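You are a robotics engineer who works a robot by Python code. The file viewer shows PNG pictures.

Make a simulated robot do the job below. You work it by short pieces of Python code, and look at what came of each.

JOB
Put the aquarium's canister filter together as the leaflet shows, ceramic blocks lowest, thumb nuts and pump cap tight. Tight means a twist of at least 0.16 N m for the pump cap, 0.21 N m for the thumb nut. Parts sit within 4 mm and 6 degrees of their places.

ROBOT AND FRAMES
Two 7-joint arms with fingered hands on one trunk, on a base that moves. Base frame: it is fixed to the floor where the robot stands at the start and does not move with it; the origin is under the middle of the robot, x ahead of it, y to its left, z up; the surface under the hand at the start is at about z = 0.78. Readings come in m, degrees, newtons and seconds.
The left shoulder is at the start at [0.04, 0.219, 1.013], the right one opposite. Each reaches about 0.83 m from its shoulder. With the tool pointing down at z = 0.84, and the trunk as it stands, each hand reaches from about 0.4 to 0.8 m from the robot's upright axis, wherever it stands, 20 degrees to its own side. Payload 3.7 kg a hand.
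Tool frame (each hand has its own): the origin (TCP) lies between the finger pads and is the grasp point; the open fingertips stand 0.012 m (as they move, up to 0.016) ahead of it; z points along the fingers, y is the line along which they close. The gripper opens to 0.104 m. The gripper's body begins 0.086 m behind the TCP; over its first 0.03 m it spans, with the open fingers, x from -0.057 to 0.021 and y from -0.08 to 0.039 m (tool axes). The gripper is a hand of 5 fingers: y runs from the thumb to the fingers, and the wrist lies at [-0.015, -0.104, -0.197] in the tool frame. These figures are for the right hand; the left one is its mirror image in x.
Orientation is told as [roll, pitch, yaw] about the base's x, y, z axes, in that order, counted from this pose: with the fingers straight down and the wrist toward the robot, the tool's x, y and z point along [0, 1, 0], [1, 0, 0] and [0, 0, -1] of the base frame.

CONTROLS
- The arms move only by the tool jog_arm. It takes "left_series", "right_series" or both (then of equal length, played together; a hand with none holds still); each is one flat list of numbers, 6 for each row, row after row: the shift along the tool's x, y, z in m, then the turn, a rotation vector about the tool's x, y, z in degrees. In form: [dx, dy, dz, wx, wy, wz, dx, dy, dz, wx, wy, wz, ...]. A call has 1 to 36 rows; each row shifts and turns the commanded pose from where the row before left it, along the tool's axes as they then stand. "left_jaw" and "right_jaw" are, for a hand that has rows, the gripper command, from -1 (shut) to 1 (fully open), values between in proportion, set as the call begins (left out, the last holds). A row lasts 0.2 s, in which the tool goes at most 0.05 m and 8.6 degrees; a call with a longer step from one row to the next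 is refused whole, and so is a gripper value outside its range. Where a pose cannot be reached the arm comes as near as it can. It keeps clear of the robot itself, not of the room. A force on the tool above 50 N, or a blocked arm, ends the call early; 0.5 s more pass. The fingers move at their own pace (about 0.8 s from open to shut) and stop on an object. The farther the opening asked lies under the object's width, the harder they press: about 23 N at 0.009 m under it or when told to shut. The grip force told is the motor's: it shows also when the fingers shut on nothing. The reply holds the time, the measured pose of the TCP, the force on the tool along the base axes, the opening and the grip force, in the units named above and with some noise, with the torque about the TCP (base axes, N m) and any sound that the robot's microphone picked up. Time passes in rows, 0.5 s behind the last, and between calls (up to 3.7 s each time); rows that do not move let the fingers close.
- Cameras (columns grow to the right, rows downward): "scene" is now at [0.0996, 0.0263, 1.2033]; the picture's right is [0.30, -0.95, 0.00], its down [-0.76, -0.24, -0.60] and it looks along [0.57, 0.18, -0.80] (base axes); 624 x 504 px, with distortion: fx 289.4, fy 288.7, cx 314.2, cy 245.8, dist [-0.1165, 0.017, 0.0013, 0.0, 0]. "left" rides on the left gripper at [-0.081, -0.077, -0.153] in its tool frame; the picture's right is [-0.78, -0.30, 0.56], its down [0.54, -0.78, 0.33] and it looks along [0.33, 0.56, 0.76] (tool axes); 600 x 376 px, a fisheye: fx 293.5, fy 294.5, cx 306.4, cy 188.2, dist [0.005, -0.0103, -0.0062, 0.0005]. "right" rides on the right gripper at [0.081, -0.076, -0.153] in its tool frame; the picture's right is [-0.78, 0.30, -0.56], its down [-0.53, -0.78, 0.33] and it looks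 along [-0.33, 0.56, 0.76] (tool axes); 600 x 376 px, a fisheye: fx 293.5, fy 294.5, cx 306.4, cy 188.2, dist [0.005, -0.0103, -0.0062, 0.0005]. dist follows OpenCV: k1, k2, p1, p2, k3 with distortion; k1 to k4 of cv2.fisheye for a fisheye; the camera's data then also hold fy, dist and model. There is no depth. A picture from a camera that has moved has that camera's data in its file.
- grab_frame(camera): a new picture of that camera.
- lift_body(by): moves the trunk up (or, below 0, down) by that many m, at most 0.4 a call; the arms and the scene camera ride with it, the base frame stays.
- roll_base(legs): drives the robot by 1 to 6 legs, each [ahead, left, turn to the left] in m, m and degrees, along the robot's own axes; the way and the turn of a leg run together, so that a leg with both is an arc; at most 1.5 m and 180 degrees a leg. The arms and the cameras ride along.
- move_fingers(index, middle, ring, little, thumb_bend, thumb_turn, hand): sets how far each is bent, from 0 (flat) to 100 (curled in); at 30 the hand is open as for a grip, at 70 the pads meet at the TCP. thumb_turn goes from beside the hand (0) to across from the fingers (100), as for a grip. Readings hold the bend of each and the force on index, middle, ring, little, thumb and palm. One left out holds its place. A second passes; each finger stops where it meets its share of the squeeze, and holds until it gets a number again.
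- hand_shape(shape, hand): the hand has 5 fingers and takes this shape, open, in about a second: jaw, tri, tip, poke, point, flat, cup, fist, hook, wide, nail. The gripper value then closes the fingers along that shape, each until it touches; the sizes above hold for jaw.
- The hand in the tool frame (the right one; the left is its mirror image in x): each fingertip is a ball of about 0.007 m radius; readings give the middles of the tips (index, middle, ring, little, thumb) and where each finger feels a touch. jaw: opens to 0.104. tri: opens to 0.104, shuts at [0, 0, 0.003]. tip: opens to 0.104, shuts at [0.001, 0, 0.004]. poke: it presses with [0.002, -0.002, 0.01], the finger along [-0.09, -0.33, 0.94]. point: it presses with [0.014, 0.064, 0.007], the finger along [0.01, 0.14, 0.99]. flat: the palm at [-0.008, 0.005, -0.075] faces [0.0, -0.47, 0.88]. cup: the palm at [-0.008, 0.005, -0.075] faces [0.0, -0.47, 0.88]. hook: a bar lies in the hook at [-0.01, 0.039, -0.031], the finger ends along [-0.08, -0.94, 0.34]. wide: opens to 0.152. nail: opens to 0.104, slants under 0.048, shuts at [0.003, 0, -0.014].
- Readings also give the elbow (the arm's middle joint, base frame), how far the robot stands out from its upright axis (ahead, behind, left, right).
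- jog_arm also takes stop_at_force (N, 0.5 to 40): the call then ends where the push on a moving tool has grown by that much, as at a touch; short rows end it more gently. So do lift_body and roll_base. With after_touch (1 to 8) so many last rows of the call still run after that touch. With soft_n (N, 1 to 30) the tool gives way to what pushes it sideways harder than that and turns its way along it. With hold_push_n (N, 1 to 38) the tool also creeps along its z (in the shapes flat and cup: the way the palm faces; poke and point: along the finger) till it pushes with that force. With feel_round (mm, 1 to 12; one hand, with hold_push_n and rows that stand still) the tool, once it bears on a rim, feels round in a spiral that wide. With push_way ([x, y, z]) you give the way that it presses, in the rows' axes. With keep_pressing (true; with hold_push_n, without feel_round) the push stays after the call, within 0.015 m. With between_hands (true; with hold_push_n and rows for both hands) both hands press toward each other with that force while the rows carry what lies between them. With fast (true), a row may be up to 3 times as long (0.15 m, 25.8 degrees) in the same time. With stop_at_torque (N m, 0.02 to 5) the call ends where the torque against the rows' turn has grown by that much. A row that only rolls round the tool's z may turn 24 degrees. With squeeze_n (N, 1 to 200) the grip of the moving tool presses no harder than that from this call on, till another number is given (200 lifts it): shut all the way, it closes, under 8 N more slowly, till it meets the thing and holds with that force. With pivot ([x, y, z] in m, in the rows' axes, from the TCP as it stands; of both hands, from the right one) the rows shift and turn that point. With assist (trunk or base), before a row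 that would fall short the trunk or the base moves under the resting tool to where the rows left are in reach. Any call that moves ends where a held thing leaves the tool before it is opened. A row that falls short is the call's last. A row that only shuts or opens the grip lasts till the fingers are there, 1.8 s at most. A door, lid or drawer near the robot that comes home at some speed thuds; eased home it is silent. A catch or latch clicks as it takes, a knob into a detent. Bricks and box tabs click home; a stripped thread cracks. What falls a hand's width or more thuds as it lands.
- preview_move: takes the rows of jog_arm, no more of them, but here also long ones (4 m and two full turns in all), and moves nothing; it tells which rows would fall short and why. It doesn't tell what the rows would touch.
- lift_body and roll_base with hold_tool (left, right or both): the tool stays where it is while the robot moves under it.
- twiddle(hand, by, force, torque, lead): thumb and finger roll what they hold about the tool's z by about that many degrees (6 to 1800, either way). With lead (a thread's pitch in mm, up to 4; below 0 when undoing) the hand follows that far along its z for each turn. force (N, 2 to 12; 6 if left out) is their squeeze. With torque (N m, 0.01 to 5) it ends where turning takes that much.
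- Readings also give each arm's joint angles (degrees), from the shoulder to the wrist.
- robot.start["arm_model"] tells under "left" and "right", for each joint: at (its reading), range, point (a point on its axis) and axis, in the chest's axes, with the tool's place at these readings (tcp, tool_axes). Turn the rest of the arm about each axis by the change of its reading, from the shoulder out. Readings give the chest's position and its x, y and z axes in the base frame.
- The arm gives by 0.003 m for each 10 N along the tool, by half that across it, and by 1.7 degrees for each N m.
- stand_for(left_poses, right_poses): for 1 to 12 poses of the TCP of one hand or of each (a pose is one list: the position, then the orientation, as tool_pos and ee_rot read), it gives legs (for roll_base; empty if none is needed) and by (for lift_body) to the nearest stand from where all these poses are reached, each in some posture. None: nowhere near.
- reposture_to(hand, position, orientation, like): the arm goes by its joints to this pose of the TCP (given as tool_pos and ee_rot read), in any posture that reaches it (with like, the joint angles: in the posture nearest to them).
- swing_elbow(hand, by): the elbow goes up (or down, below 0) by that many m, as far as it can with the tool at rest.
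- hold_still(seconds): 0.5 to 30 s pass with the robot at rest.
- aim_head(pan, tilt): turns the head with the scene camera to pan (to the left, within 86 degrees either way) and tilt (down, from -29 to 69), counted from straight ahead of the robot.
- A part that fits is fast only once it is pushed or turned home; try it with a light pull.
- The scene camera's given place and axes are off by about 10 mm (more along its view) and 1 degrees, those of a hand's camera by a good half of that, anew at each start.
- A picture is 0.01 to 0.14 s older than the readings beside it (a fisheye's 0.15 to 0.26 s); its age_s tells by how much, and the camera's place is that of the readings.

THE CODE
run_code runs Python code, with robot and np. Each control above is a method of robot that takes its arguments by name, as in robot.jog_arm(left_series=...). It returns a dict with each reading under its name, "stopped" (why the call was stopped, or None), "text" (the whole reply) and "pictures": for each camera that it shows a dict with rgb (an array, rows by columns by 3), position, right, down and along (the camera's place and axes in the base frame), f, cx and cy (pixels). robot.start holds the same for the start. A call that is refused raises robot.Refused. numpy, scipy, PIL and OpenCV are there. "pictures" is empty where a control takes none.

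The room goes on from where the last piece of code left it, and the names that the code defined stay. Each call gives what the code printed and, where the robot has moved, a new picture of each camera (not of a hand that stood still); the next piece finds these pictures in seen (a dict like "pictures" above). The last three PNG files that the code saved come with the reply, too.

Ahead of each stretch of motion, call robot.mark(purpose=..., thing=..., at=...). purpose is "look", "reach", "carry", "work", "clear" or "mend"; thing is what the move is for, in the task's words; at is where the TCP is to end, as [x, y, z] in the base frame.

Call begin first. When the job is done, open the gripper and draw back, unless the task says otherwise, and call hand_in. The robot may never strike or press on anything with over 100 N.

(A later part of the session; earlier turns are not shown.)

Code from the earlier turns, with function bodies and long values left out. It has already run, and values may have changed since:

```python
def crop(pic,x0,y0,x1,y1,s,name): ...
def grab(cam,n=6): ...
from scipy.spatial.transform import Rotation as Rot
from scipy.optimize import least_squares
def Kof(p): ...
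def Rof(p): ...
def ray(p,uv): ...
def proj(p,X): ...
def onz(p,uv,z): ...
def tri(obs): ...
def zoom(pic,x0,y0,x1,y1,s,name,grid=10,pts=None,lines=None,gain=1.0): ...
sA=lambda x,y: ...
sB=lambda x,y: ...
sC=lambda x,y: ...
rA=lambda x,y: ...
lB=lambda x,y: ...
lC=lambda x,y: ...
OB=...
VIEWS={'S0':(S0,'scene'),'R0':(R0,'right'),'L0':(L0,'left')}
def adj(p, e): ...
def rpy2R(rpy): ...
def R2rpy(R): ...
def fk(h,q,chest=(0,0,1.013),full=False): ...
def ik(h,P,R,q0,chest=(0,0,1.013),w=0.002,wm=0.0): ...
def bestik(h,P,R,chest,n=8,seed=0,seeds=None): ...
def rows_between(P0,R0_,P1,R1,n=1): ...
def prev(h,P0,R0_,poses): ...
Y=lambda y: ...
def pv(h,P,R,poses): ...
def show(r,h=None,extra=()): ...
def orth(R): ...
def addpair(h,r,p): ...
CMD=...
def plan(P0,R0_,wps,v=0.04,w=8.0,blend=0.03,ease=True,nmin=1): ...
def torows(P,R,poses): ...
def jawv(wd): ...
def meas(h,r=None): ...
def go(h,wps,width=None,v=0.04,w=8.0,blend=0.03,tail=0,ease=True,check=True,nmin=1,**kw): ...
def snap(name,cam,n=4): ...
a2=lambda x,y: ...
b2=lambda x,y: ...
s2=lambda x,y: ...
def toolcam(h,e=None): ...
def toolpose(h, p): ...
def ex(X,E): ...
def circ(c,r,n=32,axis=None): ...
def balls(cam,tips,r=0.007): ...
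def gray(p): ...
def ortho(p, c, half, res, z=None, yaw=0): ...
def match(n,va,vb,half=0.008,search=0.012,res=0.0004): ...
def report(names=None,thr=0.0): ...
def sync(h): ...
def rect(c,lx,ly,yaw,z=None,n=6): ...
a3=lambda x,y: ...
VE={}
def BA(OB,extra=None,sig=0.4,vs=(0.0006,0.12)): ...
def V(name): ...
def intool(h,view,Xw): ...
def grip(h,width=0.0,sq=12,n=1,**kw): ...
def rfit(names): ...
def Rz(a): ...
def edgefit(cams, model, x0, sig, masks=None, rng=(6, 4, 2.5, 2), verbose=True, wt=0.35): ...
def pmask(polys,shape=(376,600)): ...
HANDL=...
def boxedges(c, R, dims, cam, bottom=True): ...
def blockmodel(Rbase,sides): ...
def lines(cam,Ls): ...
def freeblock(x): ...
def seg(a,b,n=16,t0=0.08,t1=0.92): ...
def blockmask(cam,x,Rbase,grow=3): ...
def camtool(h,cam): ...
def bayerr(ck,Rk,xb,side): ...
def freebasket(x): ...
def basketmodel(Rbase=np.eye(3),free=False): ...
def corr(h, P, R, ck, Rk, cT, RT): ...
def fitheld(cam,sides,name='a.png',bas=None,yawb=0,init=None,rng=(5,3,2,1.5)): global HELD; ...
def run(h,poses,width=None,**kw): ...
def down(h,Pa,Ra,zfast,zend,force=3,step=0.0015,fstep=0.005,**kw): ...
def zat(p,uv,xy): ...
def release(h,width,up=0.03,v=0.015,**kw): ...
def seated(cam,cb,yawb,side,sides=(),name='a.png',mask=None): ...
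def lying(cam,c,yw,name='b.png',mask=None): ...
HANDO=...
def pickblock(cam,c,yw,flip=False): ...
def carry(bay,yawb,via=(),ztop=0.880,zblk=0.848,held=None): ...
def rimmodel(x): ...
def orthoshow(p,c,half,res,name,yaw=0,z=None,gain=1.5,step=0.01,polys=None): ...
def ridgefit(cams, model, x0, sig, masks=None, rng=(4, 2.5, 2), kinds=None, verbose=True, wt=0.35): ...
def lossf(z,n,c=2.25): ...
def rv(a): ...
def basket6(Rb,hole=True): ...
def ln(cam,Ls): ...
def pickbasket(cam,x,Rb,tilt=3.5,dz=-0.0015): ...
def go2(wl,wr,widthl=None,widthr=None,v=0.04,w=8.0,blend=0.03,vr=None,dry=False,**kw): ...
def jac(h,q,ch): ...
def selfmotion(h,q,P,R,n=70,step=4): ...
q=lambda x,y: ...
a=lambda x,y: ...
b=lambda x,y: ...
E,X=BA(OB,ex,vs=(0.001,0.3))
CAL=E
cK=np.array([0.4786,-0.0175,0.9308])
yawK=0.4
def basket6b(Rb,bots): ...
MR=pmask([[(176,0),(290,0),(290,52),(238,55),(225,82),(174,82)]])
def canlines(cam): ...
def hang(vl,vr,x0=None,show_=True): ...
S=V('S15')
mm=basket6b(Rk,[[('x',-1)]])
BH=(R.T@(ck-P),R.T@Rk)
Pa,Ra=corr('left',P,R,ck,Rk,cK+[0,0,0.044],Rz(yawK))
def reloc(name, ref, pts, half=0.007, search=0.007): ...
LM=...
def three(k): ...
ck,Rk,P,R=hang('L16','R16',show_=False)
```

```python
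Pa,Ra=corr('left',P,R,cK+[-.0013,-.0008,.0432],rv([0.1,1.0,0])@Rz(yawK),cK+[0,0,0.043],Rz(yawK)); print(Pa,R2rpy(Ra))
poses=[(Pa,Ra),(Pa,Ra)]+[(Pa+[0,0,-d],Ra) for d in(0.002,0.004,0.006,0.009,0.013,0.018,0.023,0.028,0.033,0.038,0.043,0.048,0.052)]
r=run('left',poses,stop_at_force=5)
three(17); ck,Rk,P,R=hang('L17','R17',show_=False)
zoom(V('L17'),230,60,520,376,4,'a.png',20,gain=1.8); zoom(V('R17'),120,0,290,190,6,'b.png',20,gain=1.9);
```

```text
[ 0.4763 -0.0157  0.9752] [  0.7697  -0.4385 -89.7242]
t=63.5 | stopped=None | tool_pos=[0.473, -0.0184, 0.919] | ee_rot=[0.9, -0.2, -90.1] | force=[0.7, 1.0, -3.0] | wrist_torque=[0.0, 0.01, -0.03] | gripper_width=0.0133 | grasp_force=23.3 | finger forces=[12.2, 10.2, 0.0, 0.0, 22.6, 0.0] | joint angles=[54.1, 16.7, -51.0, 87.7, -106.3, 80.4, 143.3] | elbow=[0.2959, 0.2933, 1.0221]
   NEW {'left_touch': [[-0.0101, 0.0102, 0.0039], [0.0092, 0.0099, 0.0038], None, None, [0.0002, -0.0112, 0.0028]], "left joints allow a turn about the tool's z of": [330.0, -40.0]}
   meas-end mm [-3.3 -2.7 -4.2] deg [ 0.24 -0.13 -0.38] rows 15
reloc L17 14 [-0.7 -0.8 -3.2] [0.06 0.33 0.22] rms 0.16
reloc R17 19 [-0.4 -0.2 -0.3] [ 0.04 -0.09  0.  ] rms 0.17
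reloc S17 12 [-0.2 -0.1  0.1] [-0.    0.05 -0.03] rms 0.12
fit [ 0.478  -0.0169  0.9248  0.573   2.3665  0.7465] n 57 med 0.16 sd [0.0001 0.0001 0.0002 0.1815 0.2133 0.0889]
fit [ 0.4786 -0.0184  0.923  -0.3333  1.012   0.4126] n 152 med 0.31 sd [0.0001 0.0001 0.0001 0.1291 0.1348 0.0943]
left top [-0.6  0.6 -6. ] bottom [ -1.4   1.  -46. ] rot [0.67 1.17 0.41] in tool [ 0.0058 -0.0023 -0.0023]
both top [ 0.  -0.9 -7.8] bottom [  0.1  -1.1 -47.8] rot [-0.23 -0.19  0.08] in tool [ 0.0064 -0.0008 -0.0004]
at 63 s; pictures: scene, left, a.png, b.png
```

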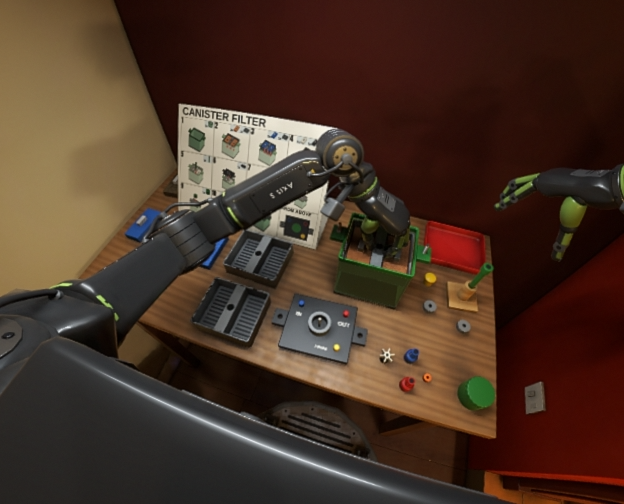

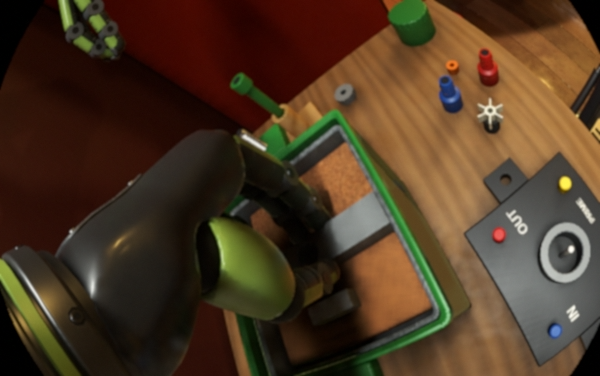

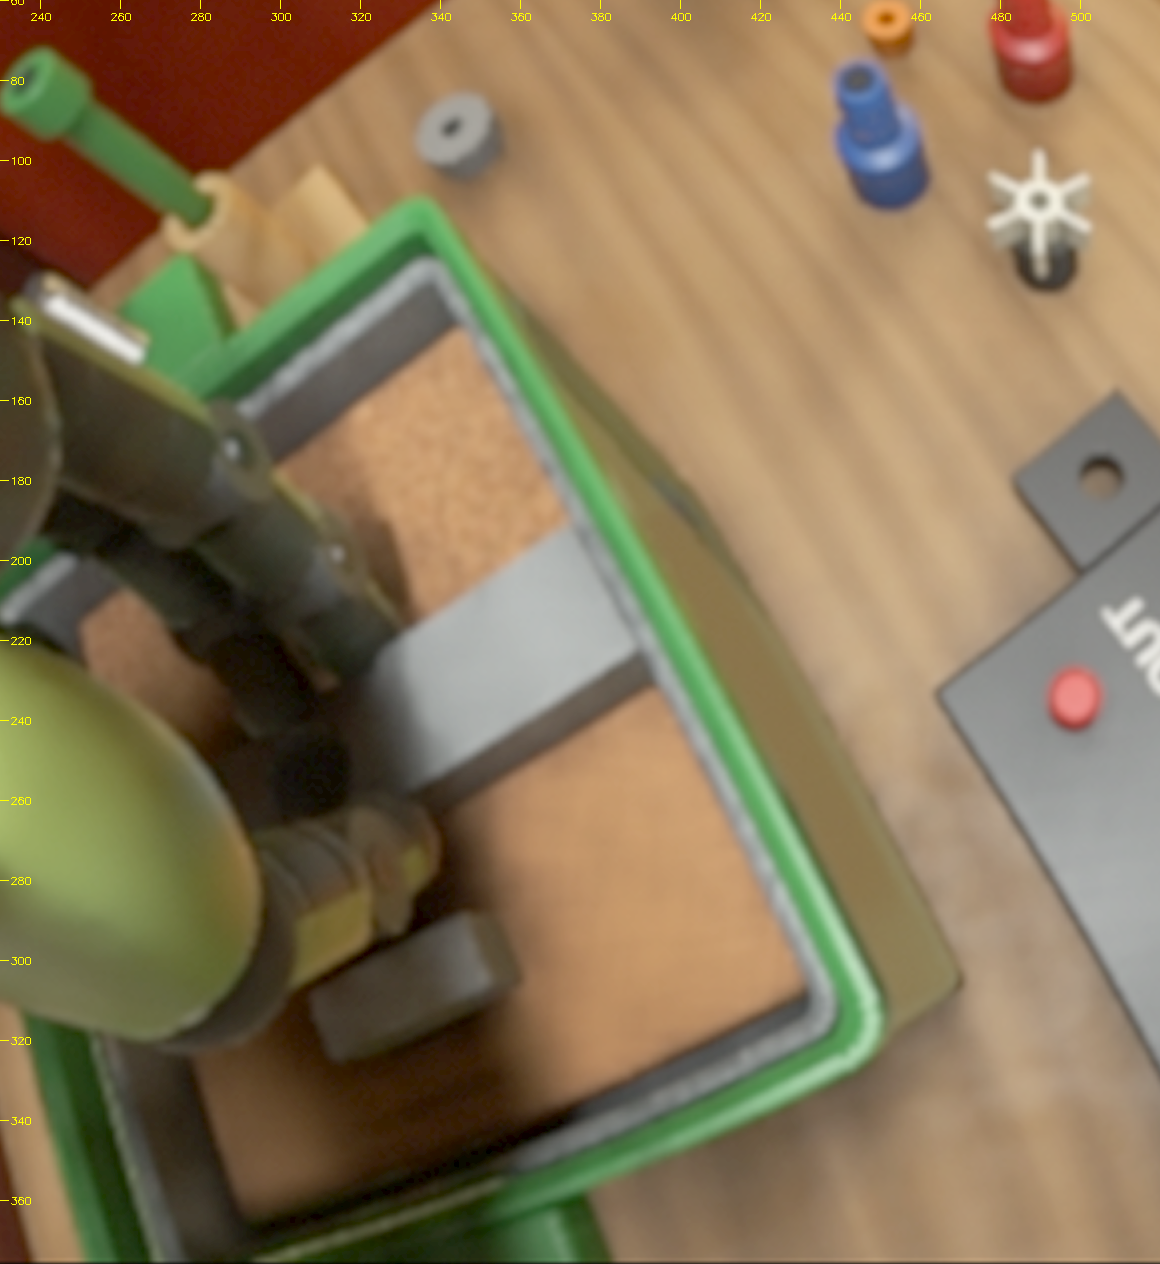

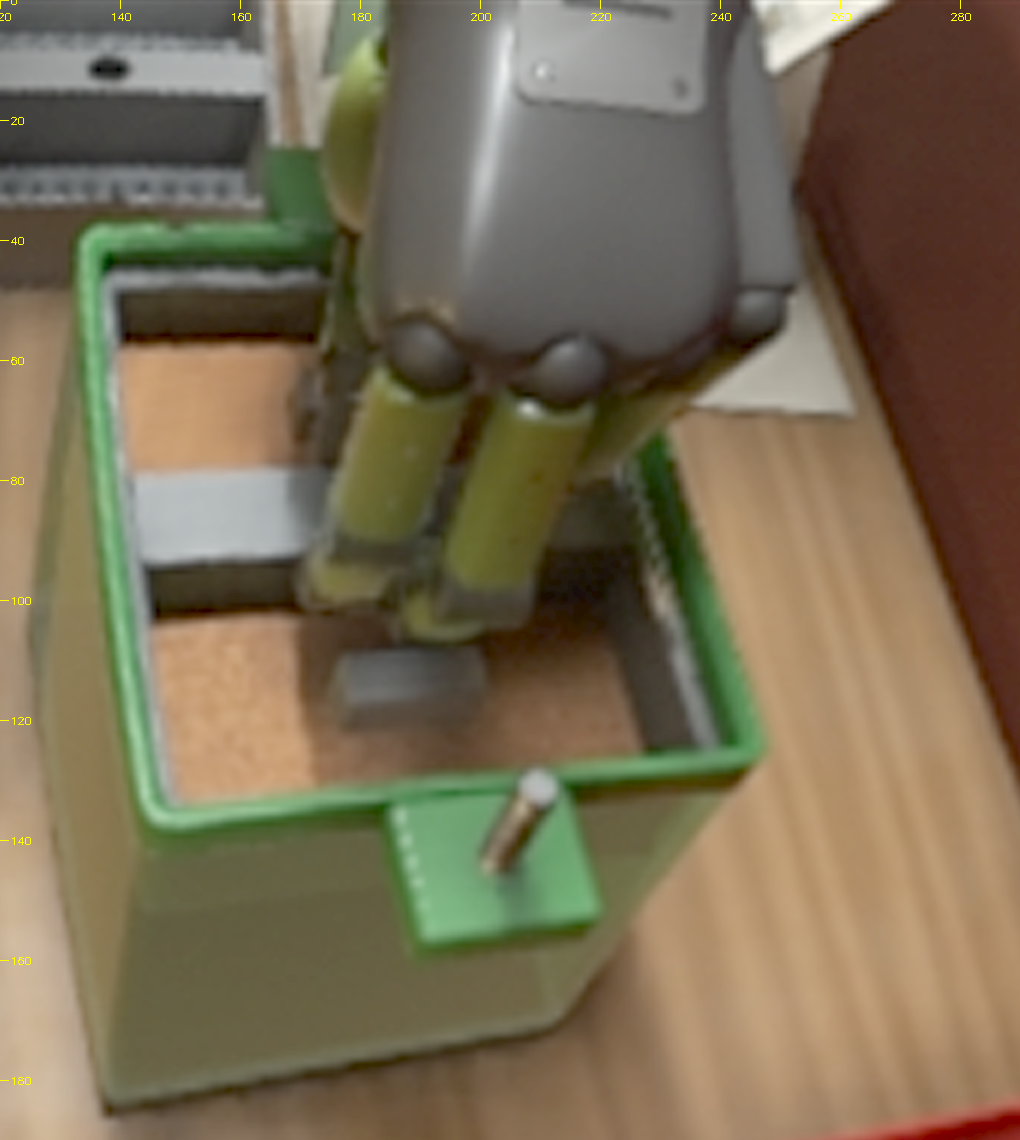

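```python
Pc,Rc=CMD['left']; Rn=rv([2.2,0,0])@Rc; Pn=Pc+[-0.0003,-0.0003,-0.070]
poses=plan(Pc,Rc,[(Pn,Rn)],v=0.005,ease=False)
r=run('left',poses,stop_at_force=5)
snap('L18','left'); snap('R18','right'); snap('S18','scene',8)
zoom(V('R18'),120,0,290,190,5,'b.png',20,gain=1.9); zoom(V('S18'),310,170,445,320,8,'c.png',20,gain=1.9);
```

```text
t=67.0 | stopped=None | tool_pos=[0.4727, -0.0186, 0.8487] | ee_rot=[1.1, 2.0, -90.1] | force=[1.3, -2.1, -1.6] | wrist_torque=[-0.07, 0.0, 0.0] | gripper_width=0.0136 | grasp_force=23.4 | finger forces=[13.0, 11.2, 0.0, 0.1, 22.2, 0.0] | joint angles=[49.4, 16.0, -54.7, 83.0, -110.5, 74.8, 138.6] | elbow=[0.2809, 0.2931, 1.0053]
   NEW {'left_touch': [[-0.0094, 0.0096, 0.0041], [0.0086, 0.0098, 0.0035], None, None, [-0.0001, -0.0127, 0.0024]], "left joints allow a turn about the tool's z of": [90.0, -40.0]}
   meas-end mm [-3.3 -2.6 -4.5] deg [ 0.24 -0.32 -0.39] rows 15
at 67 s; pictures: scene, left, b.png, c.png
```

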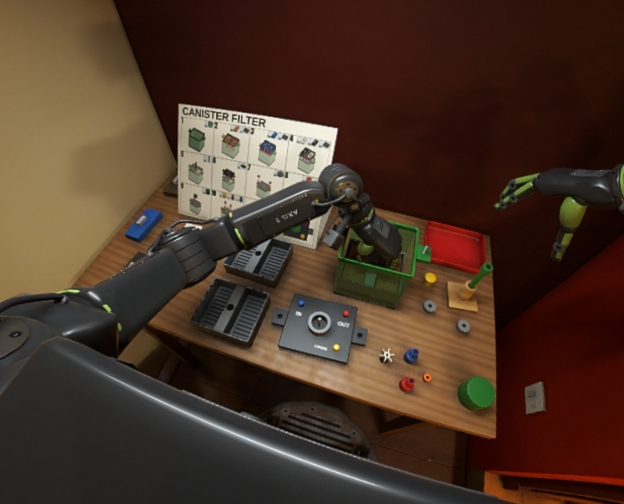

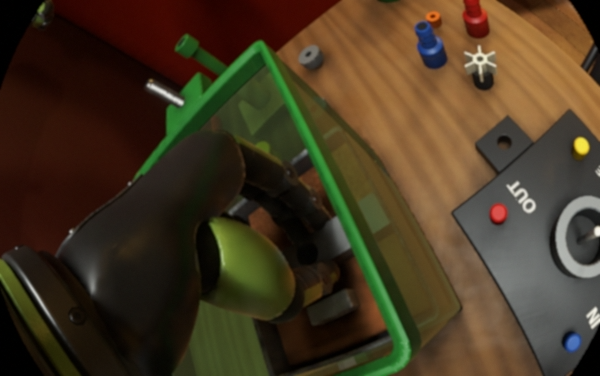

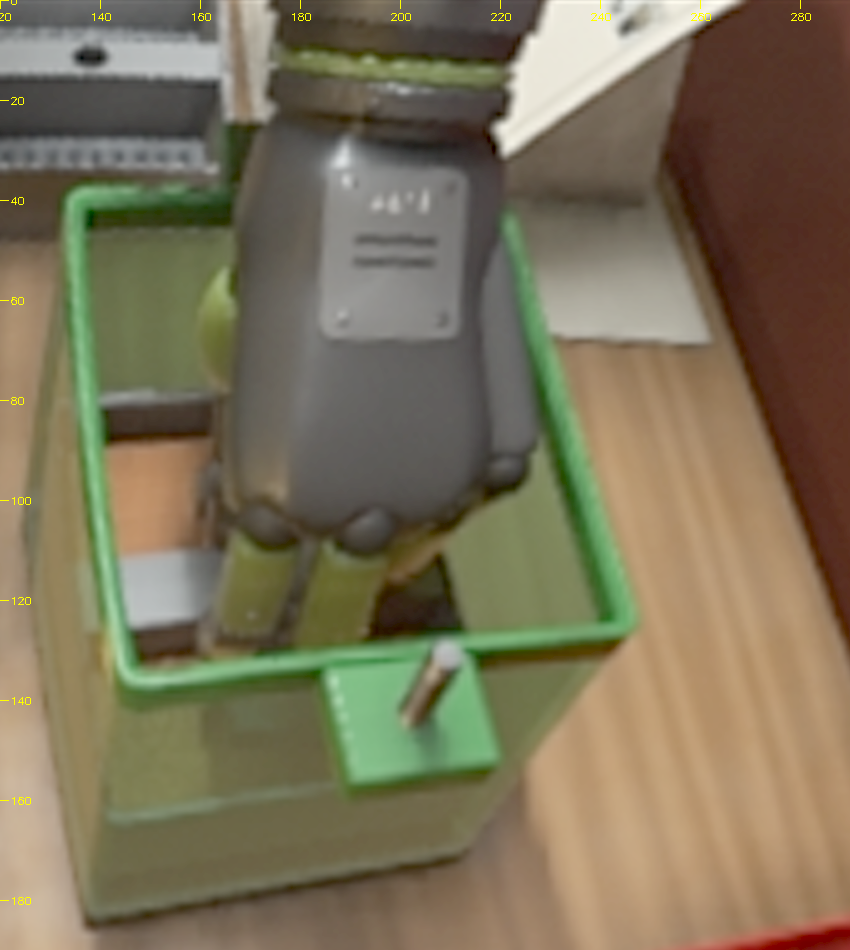

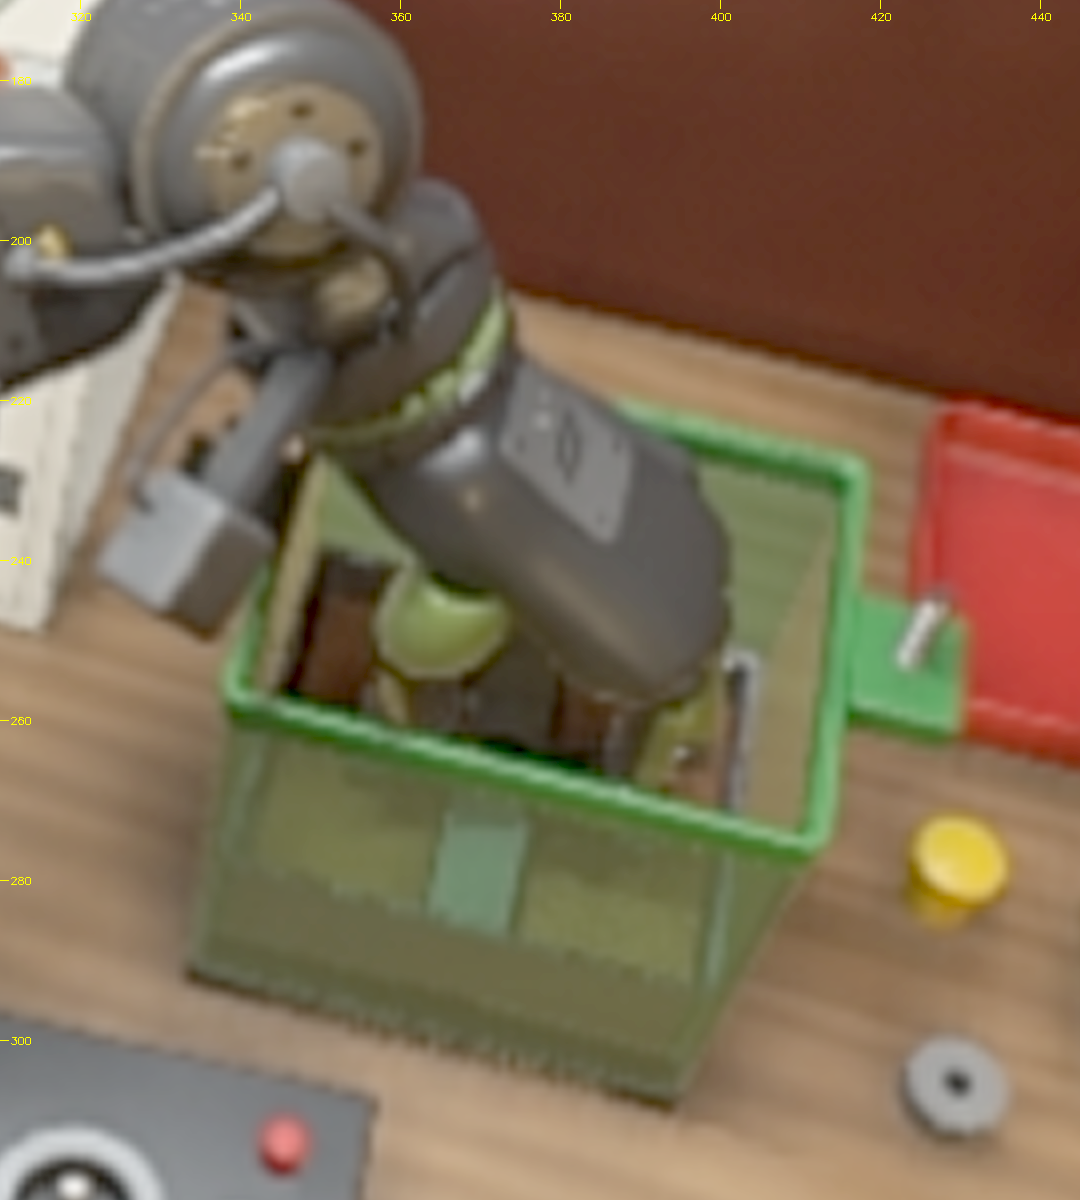

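```python
Pc,Rc=CMD['left']
r=down('left',Pc+[0,-0.0004,-0.002],Rc,Pc[2]-0.010,Pc[2]-0.030,force=6,step=0.0015,fstep=0.004)
snap('L19','left'); snap('R19','right'); snap('S19','scene',8); reloc('R19','R2',LM); reloc('S19','S1',LM)
mm=basket6b(Rz(yawK),[[]]); xs=np.r_[cK[:2],0.836,0,0,0]
zoom(V('R19'),120,0,290,190,5,'b.png',20,gain=1.9,lines=ln(V('R19'),mm(xs))); zoom(V('S19'),310,170,445,320,8,'c.png',20,gain=1.9,lines=ln(V('S19'),mm(xs)));
```

```text
t=69.5 | stopped=stopped in row 10 (left hand): the force on the tool changed by as much as was asked; the commanded pose now lies on the row's line, as far along as the tool got | tool_pos=[0.4741, -0.0192, 0.8348] | ee_rot=[0.9, 1.9, -90.2] | force=[1.2, -0.3, -2.0] | wrist_torque=[-0.09, 0.01, -0.02] | gripper_width=0.0135 | grasp_force=23.6 | finger forces=[12.1, 11.0, 0.1, 0.0, 22.8, 0.0] | joint angles=[48.4, 15.5, -55.0, 80.8, -110.7, 73.2, 136.6] | elbow=[0.2781, 0.2855, 0.9977]
   NEW {'left_touch': [[-0.0096, 0.0096, 0.0037], [0.0092, 0.0097, 0.0031], None, None, [0.0001, -0.0121, 0.0031]], "left joints allow a turn about the tool's z of": [80.0, -40.0], 'stopped in row 10 (left hand)': "the force on the tool changed by as much as was asked; the commanded pose now lies on the row's line, as far along as the tool got"}
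   meas-end mm [-1.9 -2.8 11.6] deg [ 0.14 -0.12 -0.48] rows 18
reloc R19 19 [-0.2 -0.1  0. ] [ 0.04 -0.07  0.02] rms 0.09
reloc S19 12 [-0.2 -0.   0.5] [-0.01  0.04 -0.04] rms 0.1
at 69 s; pictures: scene, left, b.png, c.png
```

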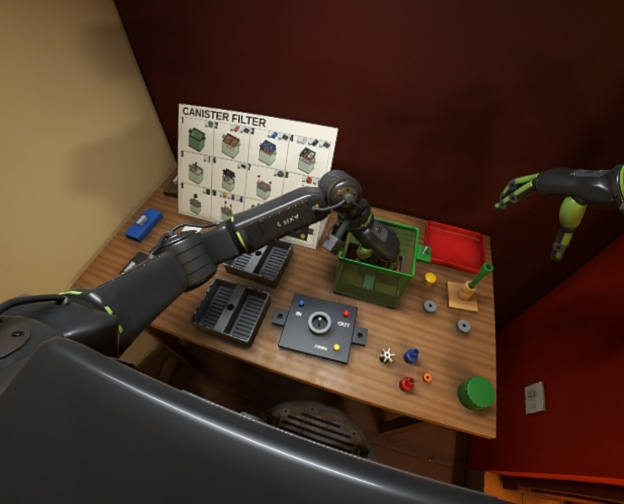

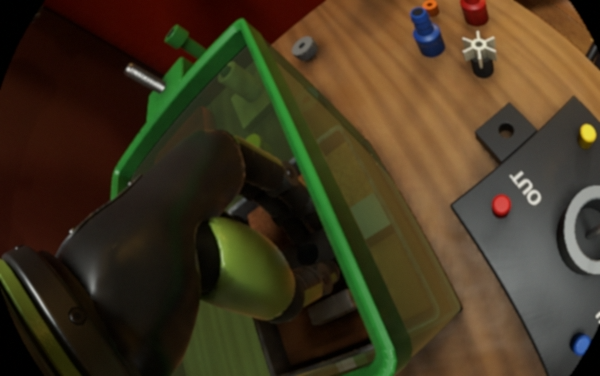

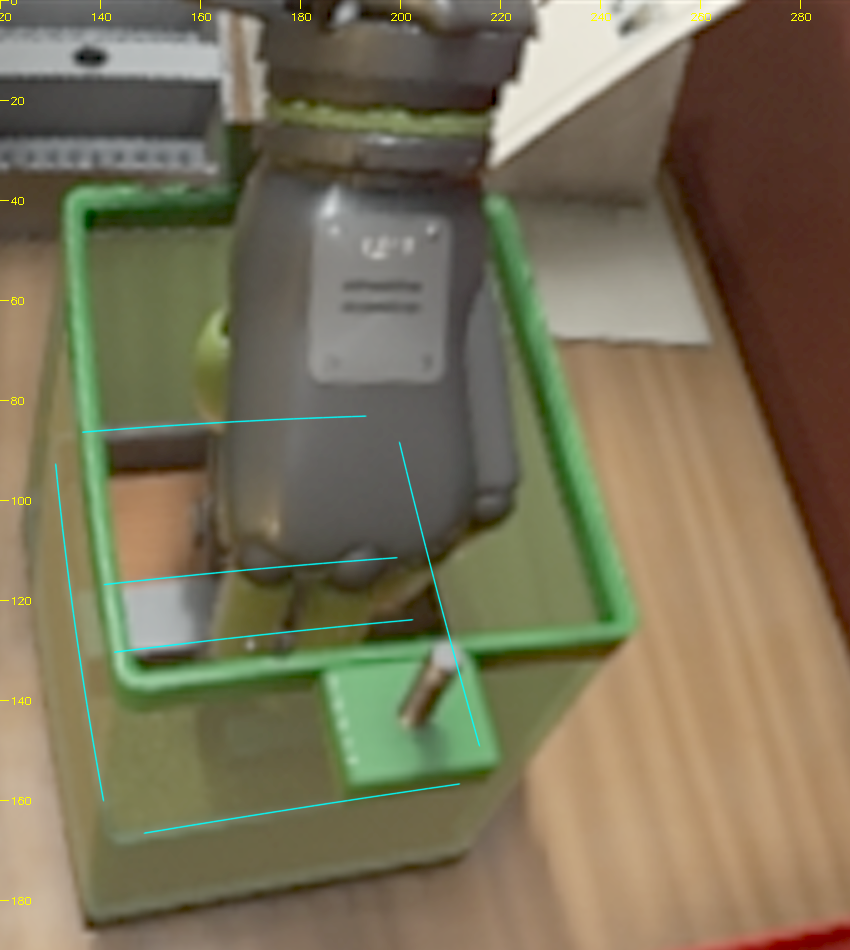

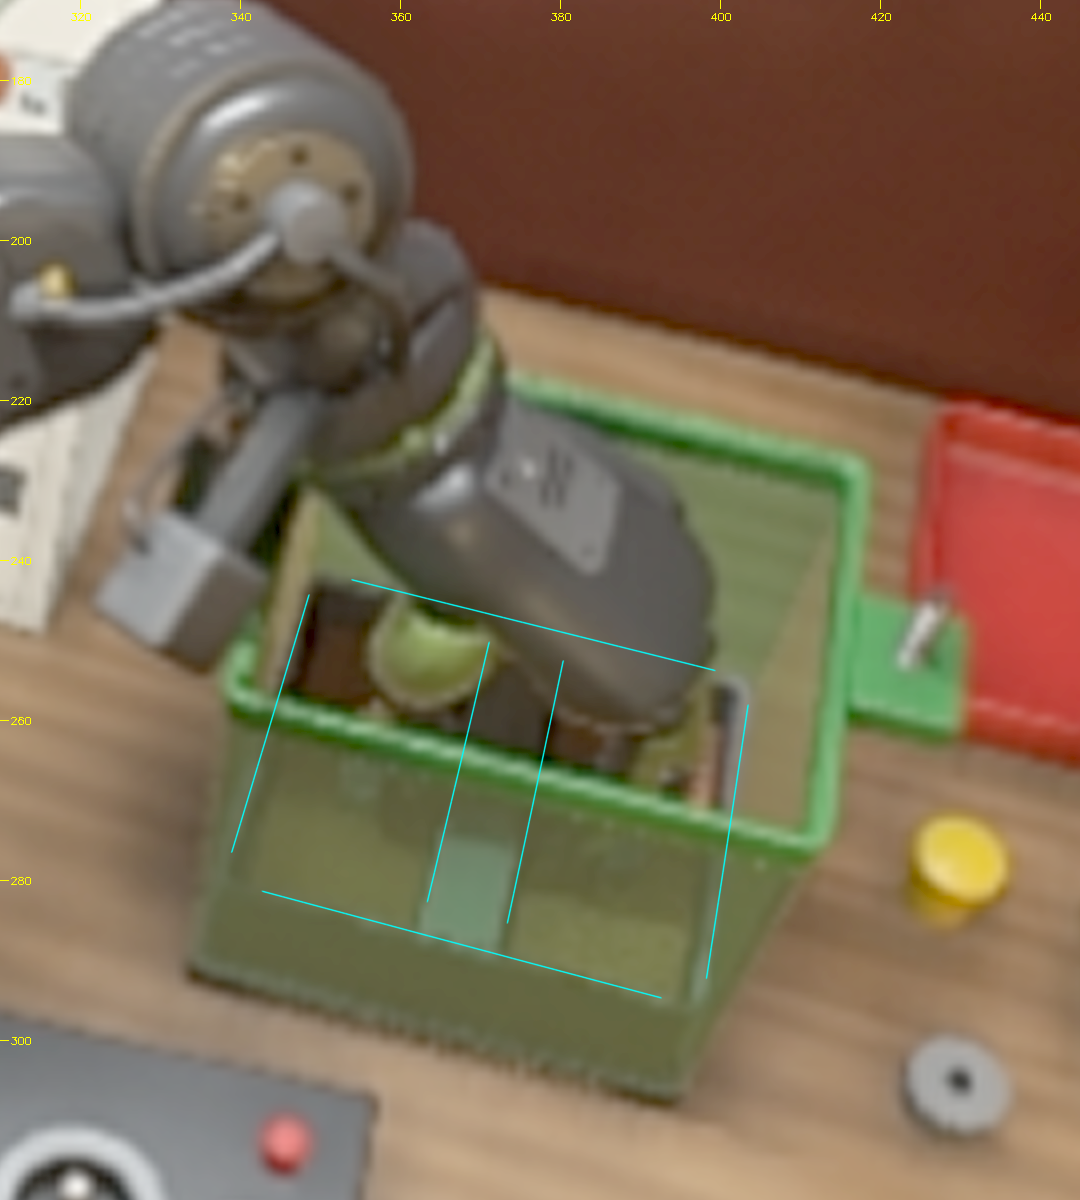

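```python
CMD['left']=(np.array([Pc[0],Pc[1]-0.0004,0.8385]),Rc)
robot.mark(purpose='clear',thing='first basket',at=[0.476,-0.016,0.985])
P,R=CMD['left']
poses=[(P,R)]+plan(P,R,[(P+[0,0,0.15],R)],v=0.025)
r=run('left',poses,width=0.022)
snap('L20','left'); snap('R20','right'); snap('S20','scene',6); reloc('R20','R2',LM); reloc('L20','L15',LM)
zoom(V('R20'),120,0,290,190,5,'b.png',20,gain=1.9,lines=ln(V('R20'),mm(xs))+canlines(V('R20'))); zoom(V('L20'),230,110,480,376,4,'a.png',20,gain=1.9,lines=ln(V('L20'),mm(xs))+canlines(V('L20')));
P,R=CMD['left']
seq=[([.44,.2,1.0],-90),([.434,.387,.87],-90),([.434,.387,.815],-90),([.434,.387,.88],-90),([.443,.214,.88],-92),([.443,.214,.82],-92),([.443,.214,.88],-92),([.40,.42,.9],0),([.45,.617,.87],88),([.45,.617,.815],88),([.45,.617,.88],88),([.445,.29,.88],88),([.445,.29,.82],88),([.445,.29,.87],88),([.44,.27,.87],0),([.44,.25,.87],-92),([.44,.25,.82],-92),([.44,.25,1.02],-92),([.475,-.017,1.02],-90),([.475,-.017,.875],-90)]
print(pv('left',P,R,[(p,Y(y)) for p,y in seq]))
```

```text
t=72.5 | stopped=None | tool_pos=[0.4721, -0.021, 0.9853] | ee_rot=[1.0, 2.2, -90.1] | force=[-0.1, 0.4, 0.5] | wrist_torque=[0.02, 0.0, 0.03] | gripper_width=0.0233 | grasp_force=0.2 | finger forces=[0.0, 0.0, 0.0, 0.1, 0.0, 0.0] | joint angles=[61.7, 15.3, -50.0, 89.3, -103.6, 87.2, 149.7] | elbow=[0.3194, 0.2919, 1.0604]
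   NEW {"left joints allow a turn about the tool's z of": [320.0, -20.0]}
   meas-end mm [-3.9 -4.6 -3.2] deg [ 0.44 -0.22 -0.38] rows 9
reloc R20 18 [-0.3 -0.3 -0.2] [ 0.01 -0.1   0.01] rms 0.09
reloc L20 15 [ 1.  -0.1  0.6] [0.   0.28 0.21] rms 0.09
left hand would fall short: row 9, 10, 11, 12, 13, 14, 15 (row 9: joint 5, 7 at its end (1 is at the shoulder); short by 0.153 m and 66.0 degrees; another posture of the arm reaches the last pose; with assist the robot looks for a place from which the rows are in reach)
at 73 s; pictures: scene, left, b.png, a.png
```

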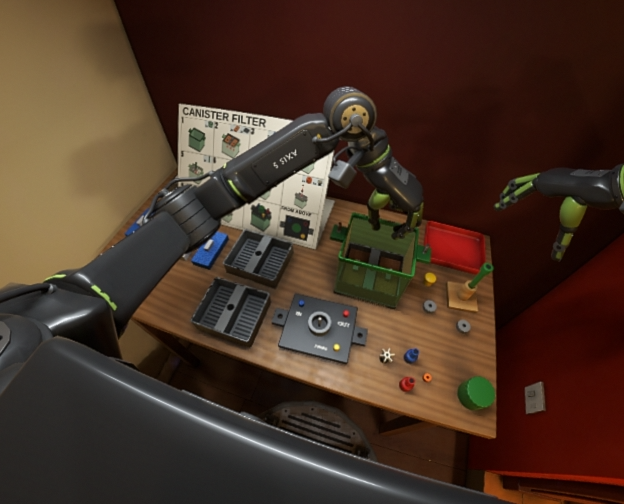

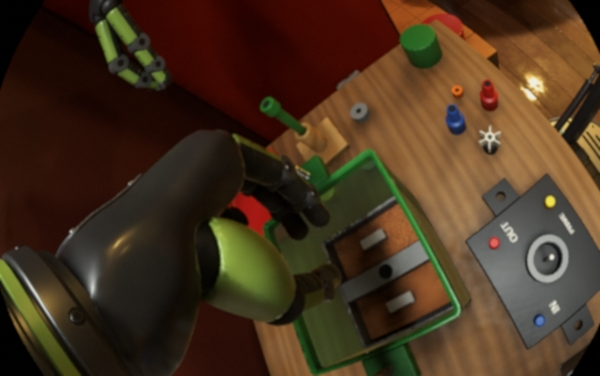

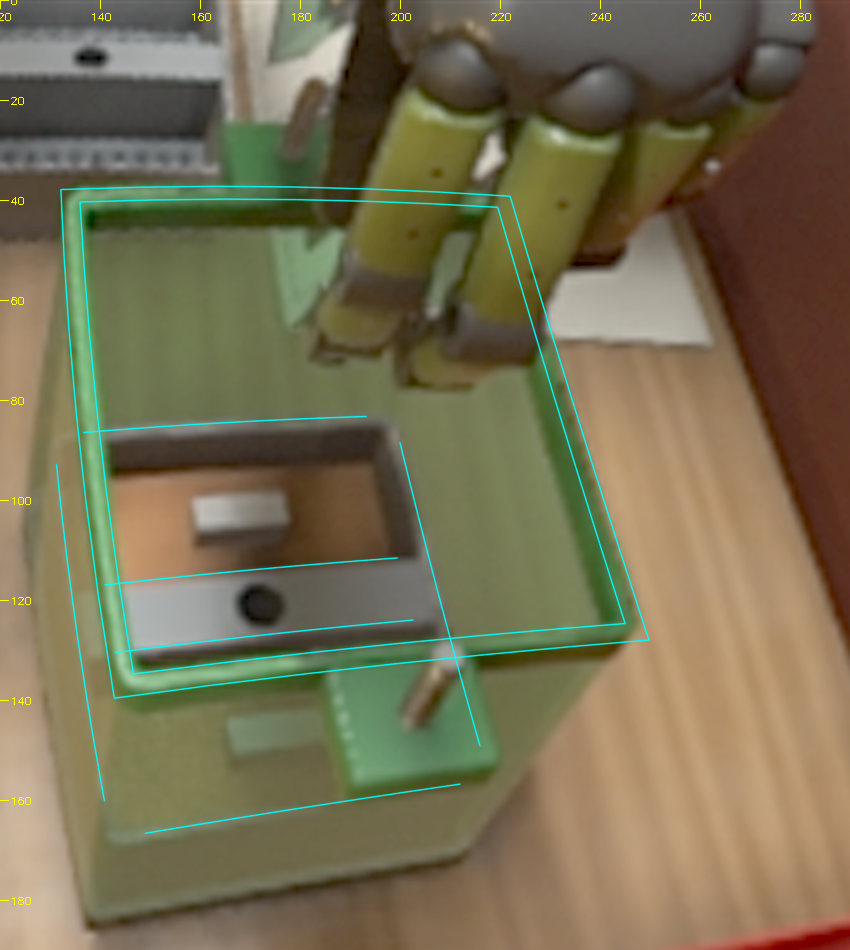

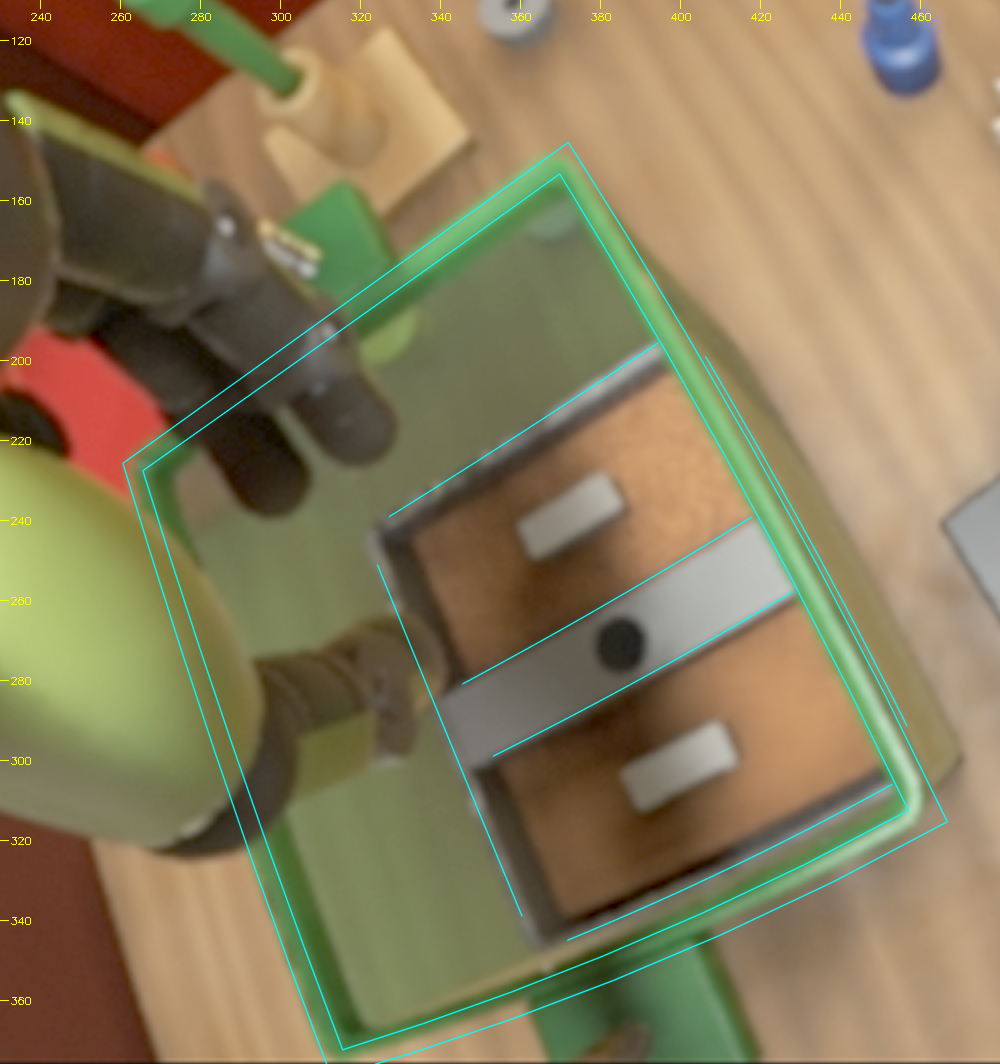

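```python
for via1,via2 in (([.36,.42,.92],[.38,.27,.90]),([.33,.40,.90],[.35,.27,.88]),([.40,.42,.90],[.42,.27,.87])):
    seq=[([.44,.2,1.0],-90),([.434,.387,.87],-90),([.434,.387,.815],-90),([.434,.387,.88],-90),([.443,.214,.88],-92),([.443,.214,.82],-92),([.443,.214,.88],-92),(via1,-180),([.45,.617,.87],88),([.45,.617,.815],88),([.45,.617,.88],88),([.445,.29,.88],88),([.445,.29,.82],88),([.445,.29,.87],88),(via2,-180),([.44,.25,.87],-92),([.44,.25,.82],-92),([.44,.25,1.02],-92),([.475,-.017,1.02],-90),([.475,-.017,.875],-90)]
    print(pv('left',P,R,[(p,Y(y)) for p,y in seq]))
```

```text
every row is in reach
every row is in reach
every row is in reach
at 73 s; pictures: scene
```

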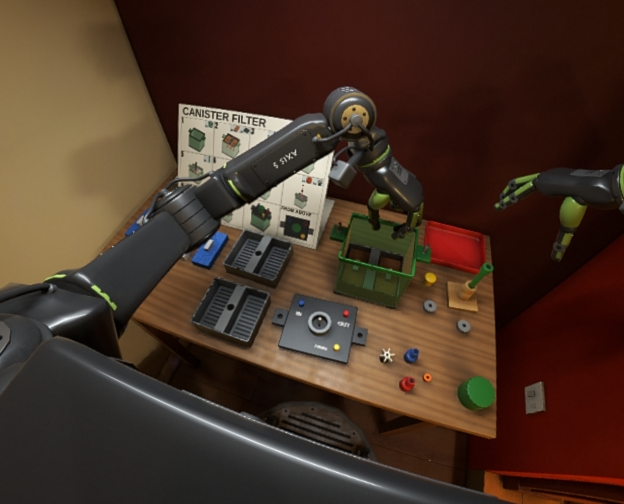

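```python
def resync(h,k=0.8):
    P1,R1=meas(h); P2,R2_=sync(h); Pm=(P1+P2)/2; Rm=Rot.from_matrix([R1,R2_]).mean().as_matrix()
    Pc,Rc=CMD[h]; CMD[h]=(Pc+k*(Pm-Pc),Rot.from_rotvec(k*Rot.from_matrix(Rm@Rc.T).as_rotvec()).as_matrix()@Rc)
resync('left')
THING='blue sponge'
robot.mark(purpose='reach',thing='blue sponge',at=[0.434,0.387,0.815])
P,R=CMD['left']
r=go('left',[([0.455,0.13,1.0],Y(-90)),([0.435,0.386,0.89],Y(-89)),([0.435,0.386,0.838],Y(-88.7))],width=0.03,v=0.04,blend=0.06)
def lying(cam,c,yw,name='b.png',mask=None,sides=(),rng=(8,5,3,2)):
    m=blockmodel(Rz(yw),list(sides)); x=edgefit(cam,m,np.r_[c[:2],0.802,0,0,0],[.004,.004,.001,.4,.4,2],HANDO if mask is None else mask,rng=rng)
    zoom(cam,200,140,520,376,3.5,name,20,gain=1.5,lines=lines(cam,m(x))); P,R=camtool('left',cam); print('in tool',R.T@(x[:3]-P),'yaw',yw+x[5],'hand',R2rpy(R)); return x[:3],yw+x[5]
L21=snap('L21','left'); c,yw=lying(L21,[.434,.387],-0.5)
```

```text
t=76.3 | stopped=None | tool_pos=[0.4339, 0.3876, 0.838] | ee_rot=[0.1, 0.0, -89.0] | force=[-0.2, -0.3, -0.2] | wrist_torque=[0.01, 0.0, 0.0] | gripper_width=0.0296 | grasp_force=0.0 | finger forces=[0.0, 0.1, 0.1, 0.1, 0.0, 0.0] | joint angles=[32.6, 57.0, -30.0, 73.2, -81.1, 87.6, 90.8] | elbow=[0.1538, 0.4775, 1.0538]
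   NEW {"left joints allow a turn about the tool's z of": [280.0, -60.0]}
   meas-cmd mm [-1.1  1.6  0. ] deg [ 0.  -0.1 -0.3] rows 14
fit [ 0.4343  0.3865  0.8011  0.929  -0.1984  0.2233] n 77 med 0.24 sd [0.0001 0.0002 0.0004 0.3294 0.4028 0.2045]
in tool [0.0016 0.001  0.0369] yaw -0.2766735176914779 hand [ -0.0565  -0.0054 -89.1287]
at 76 s; pictures: scene, left, b.png
```

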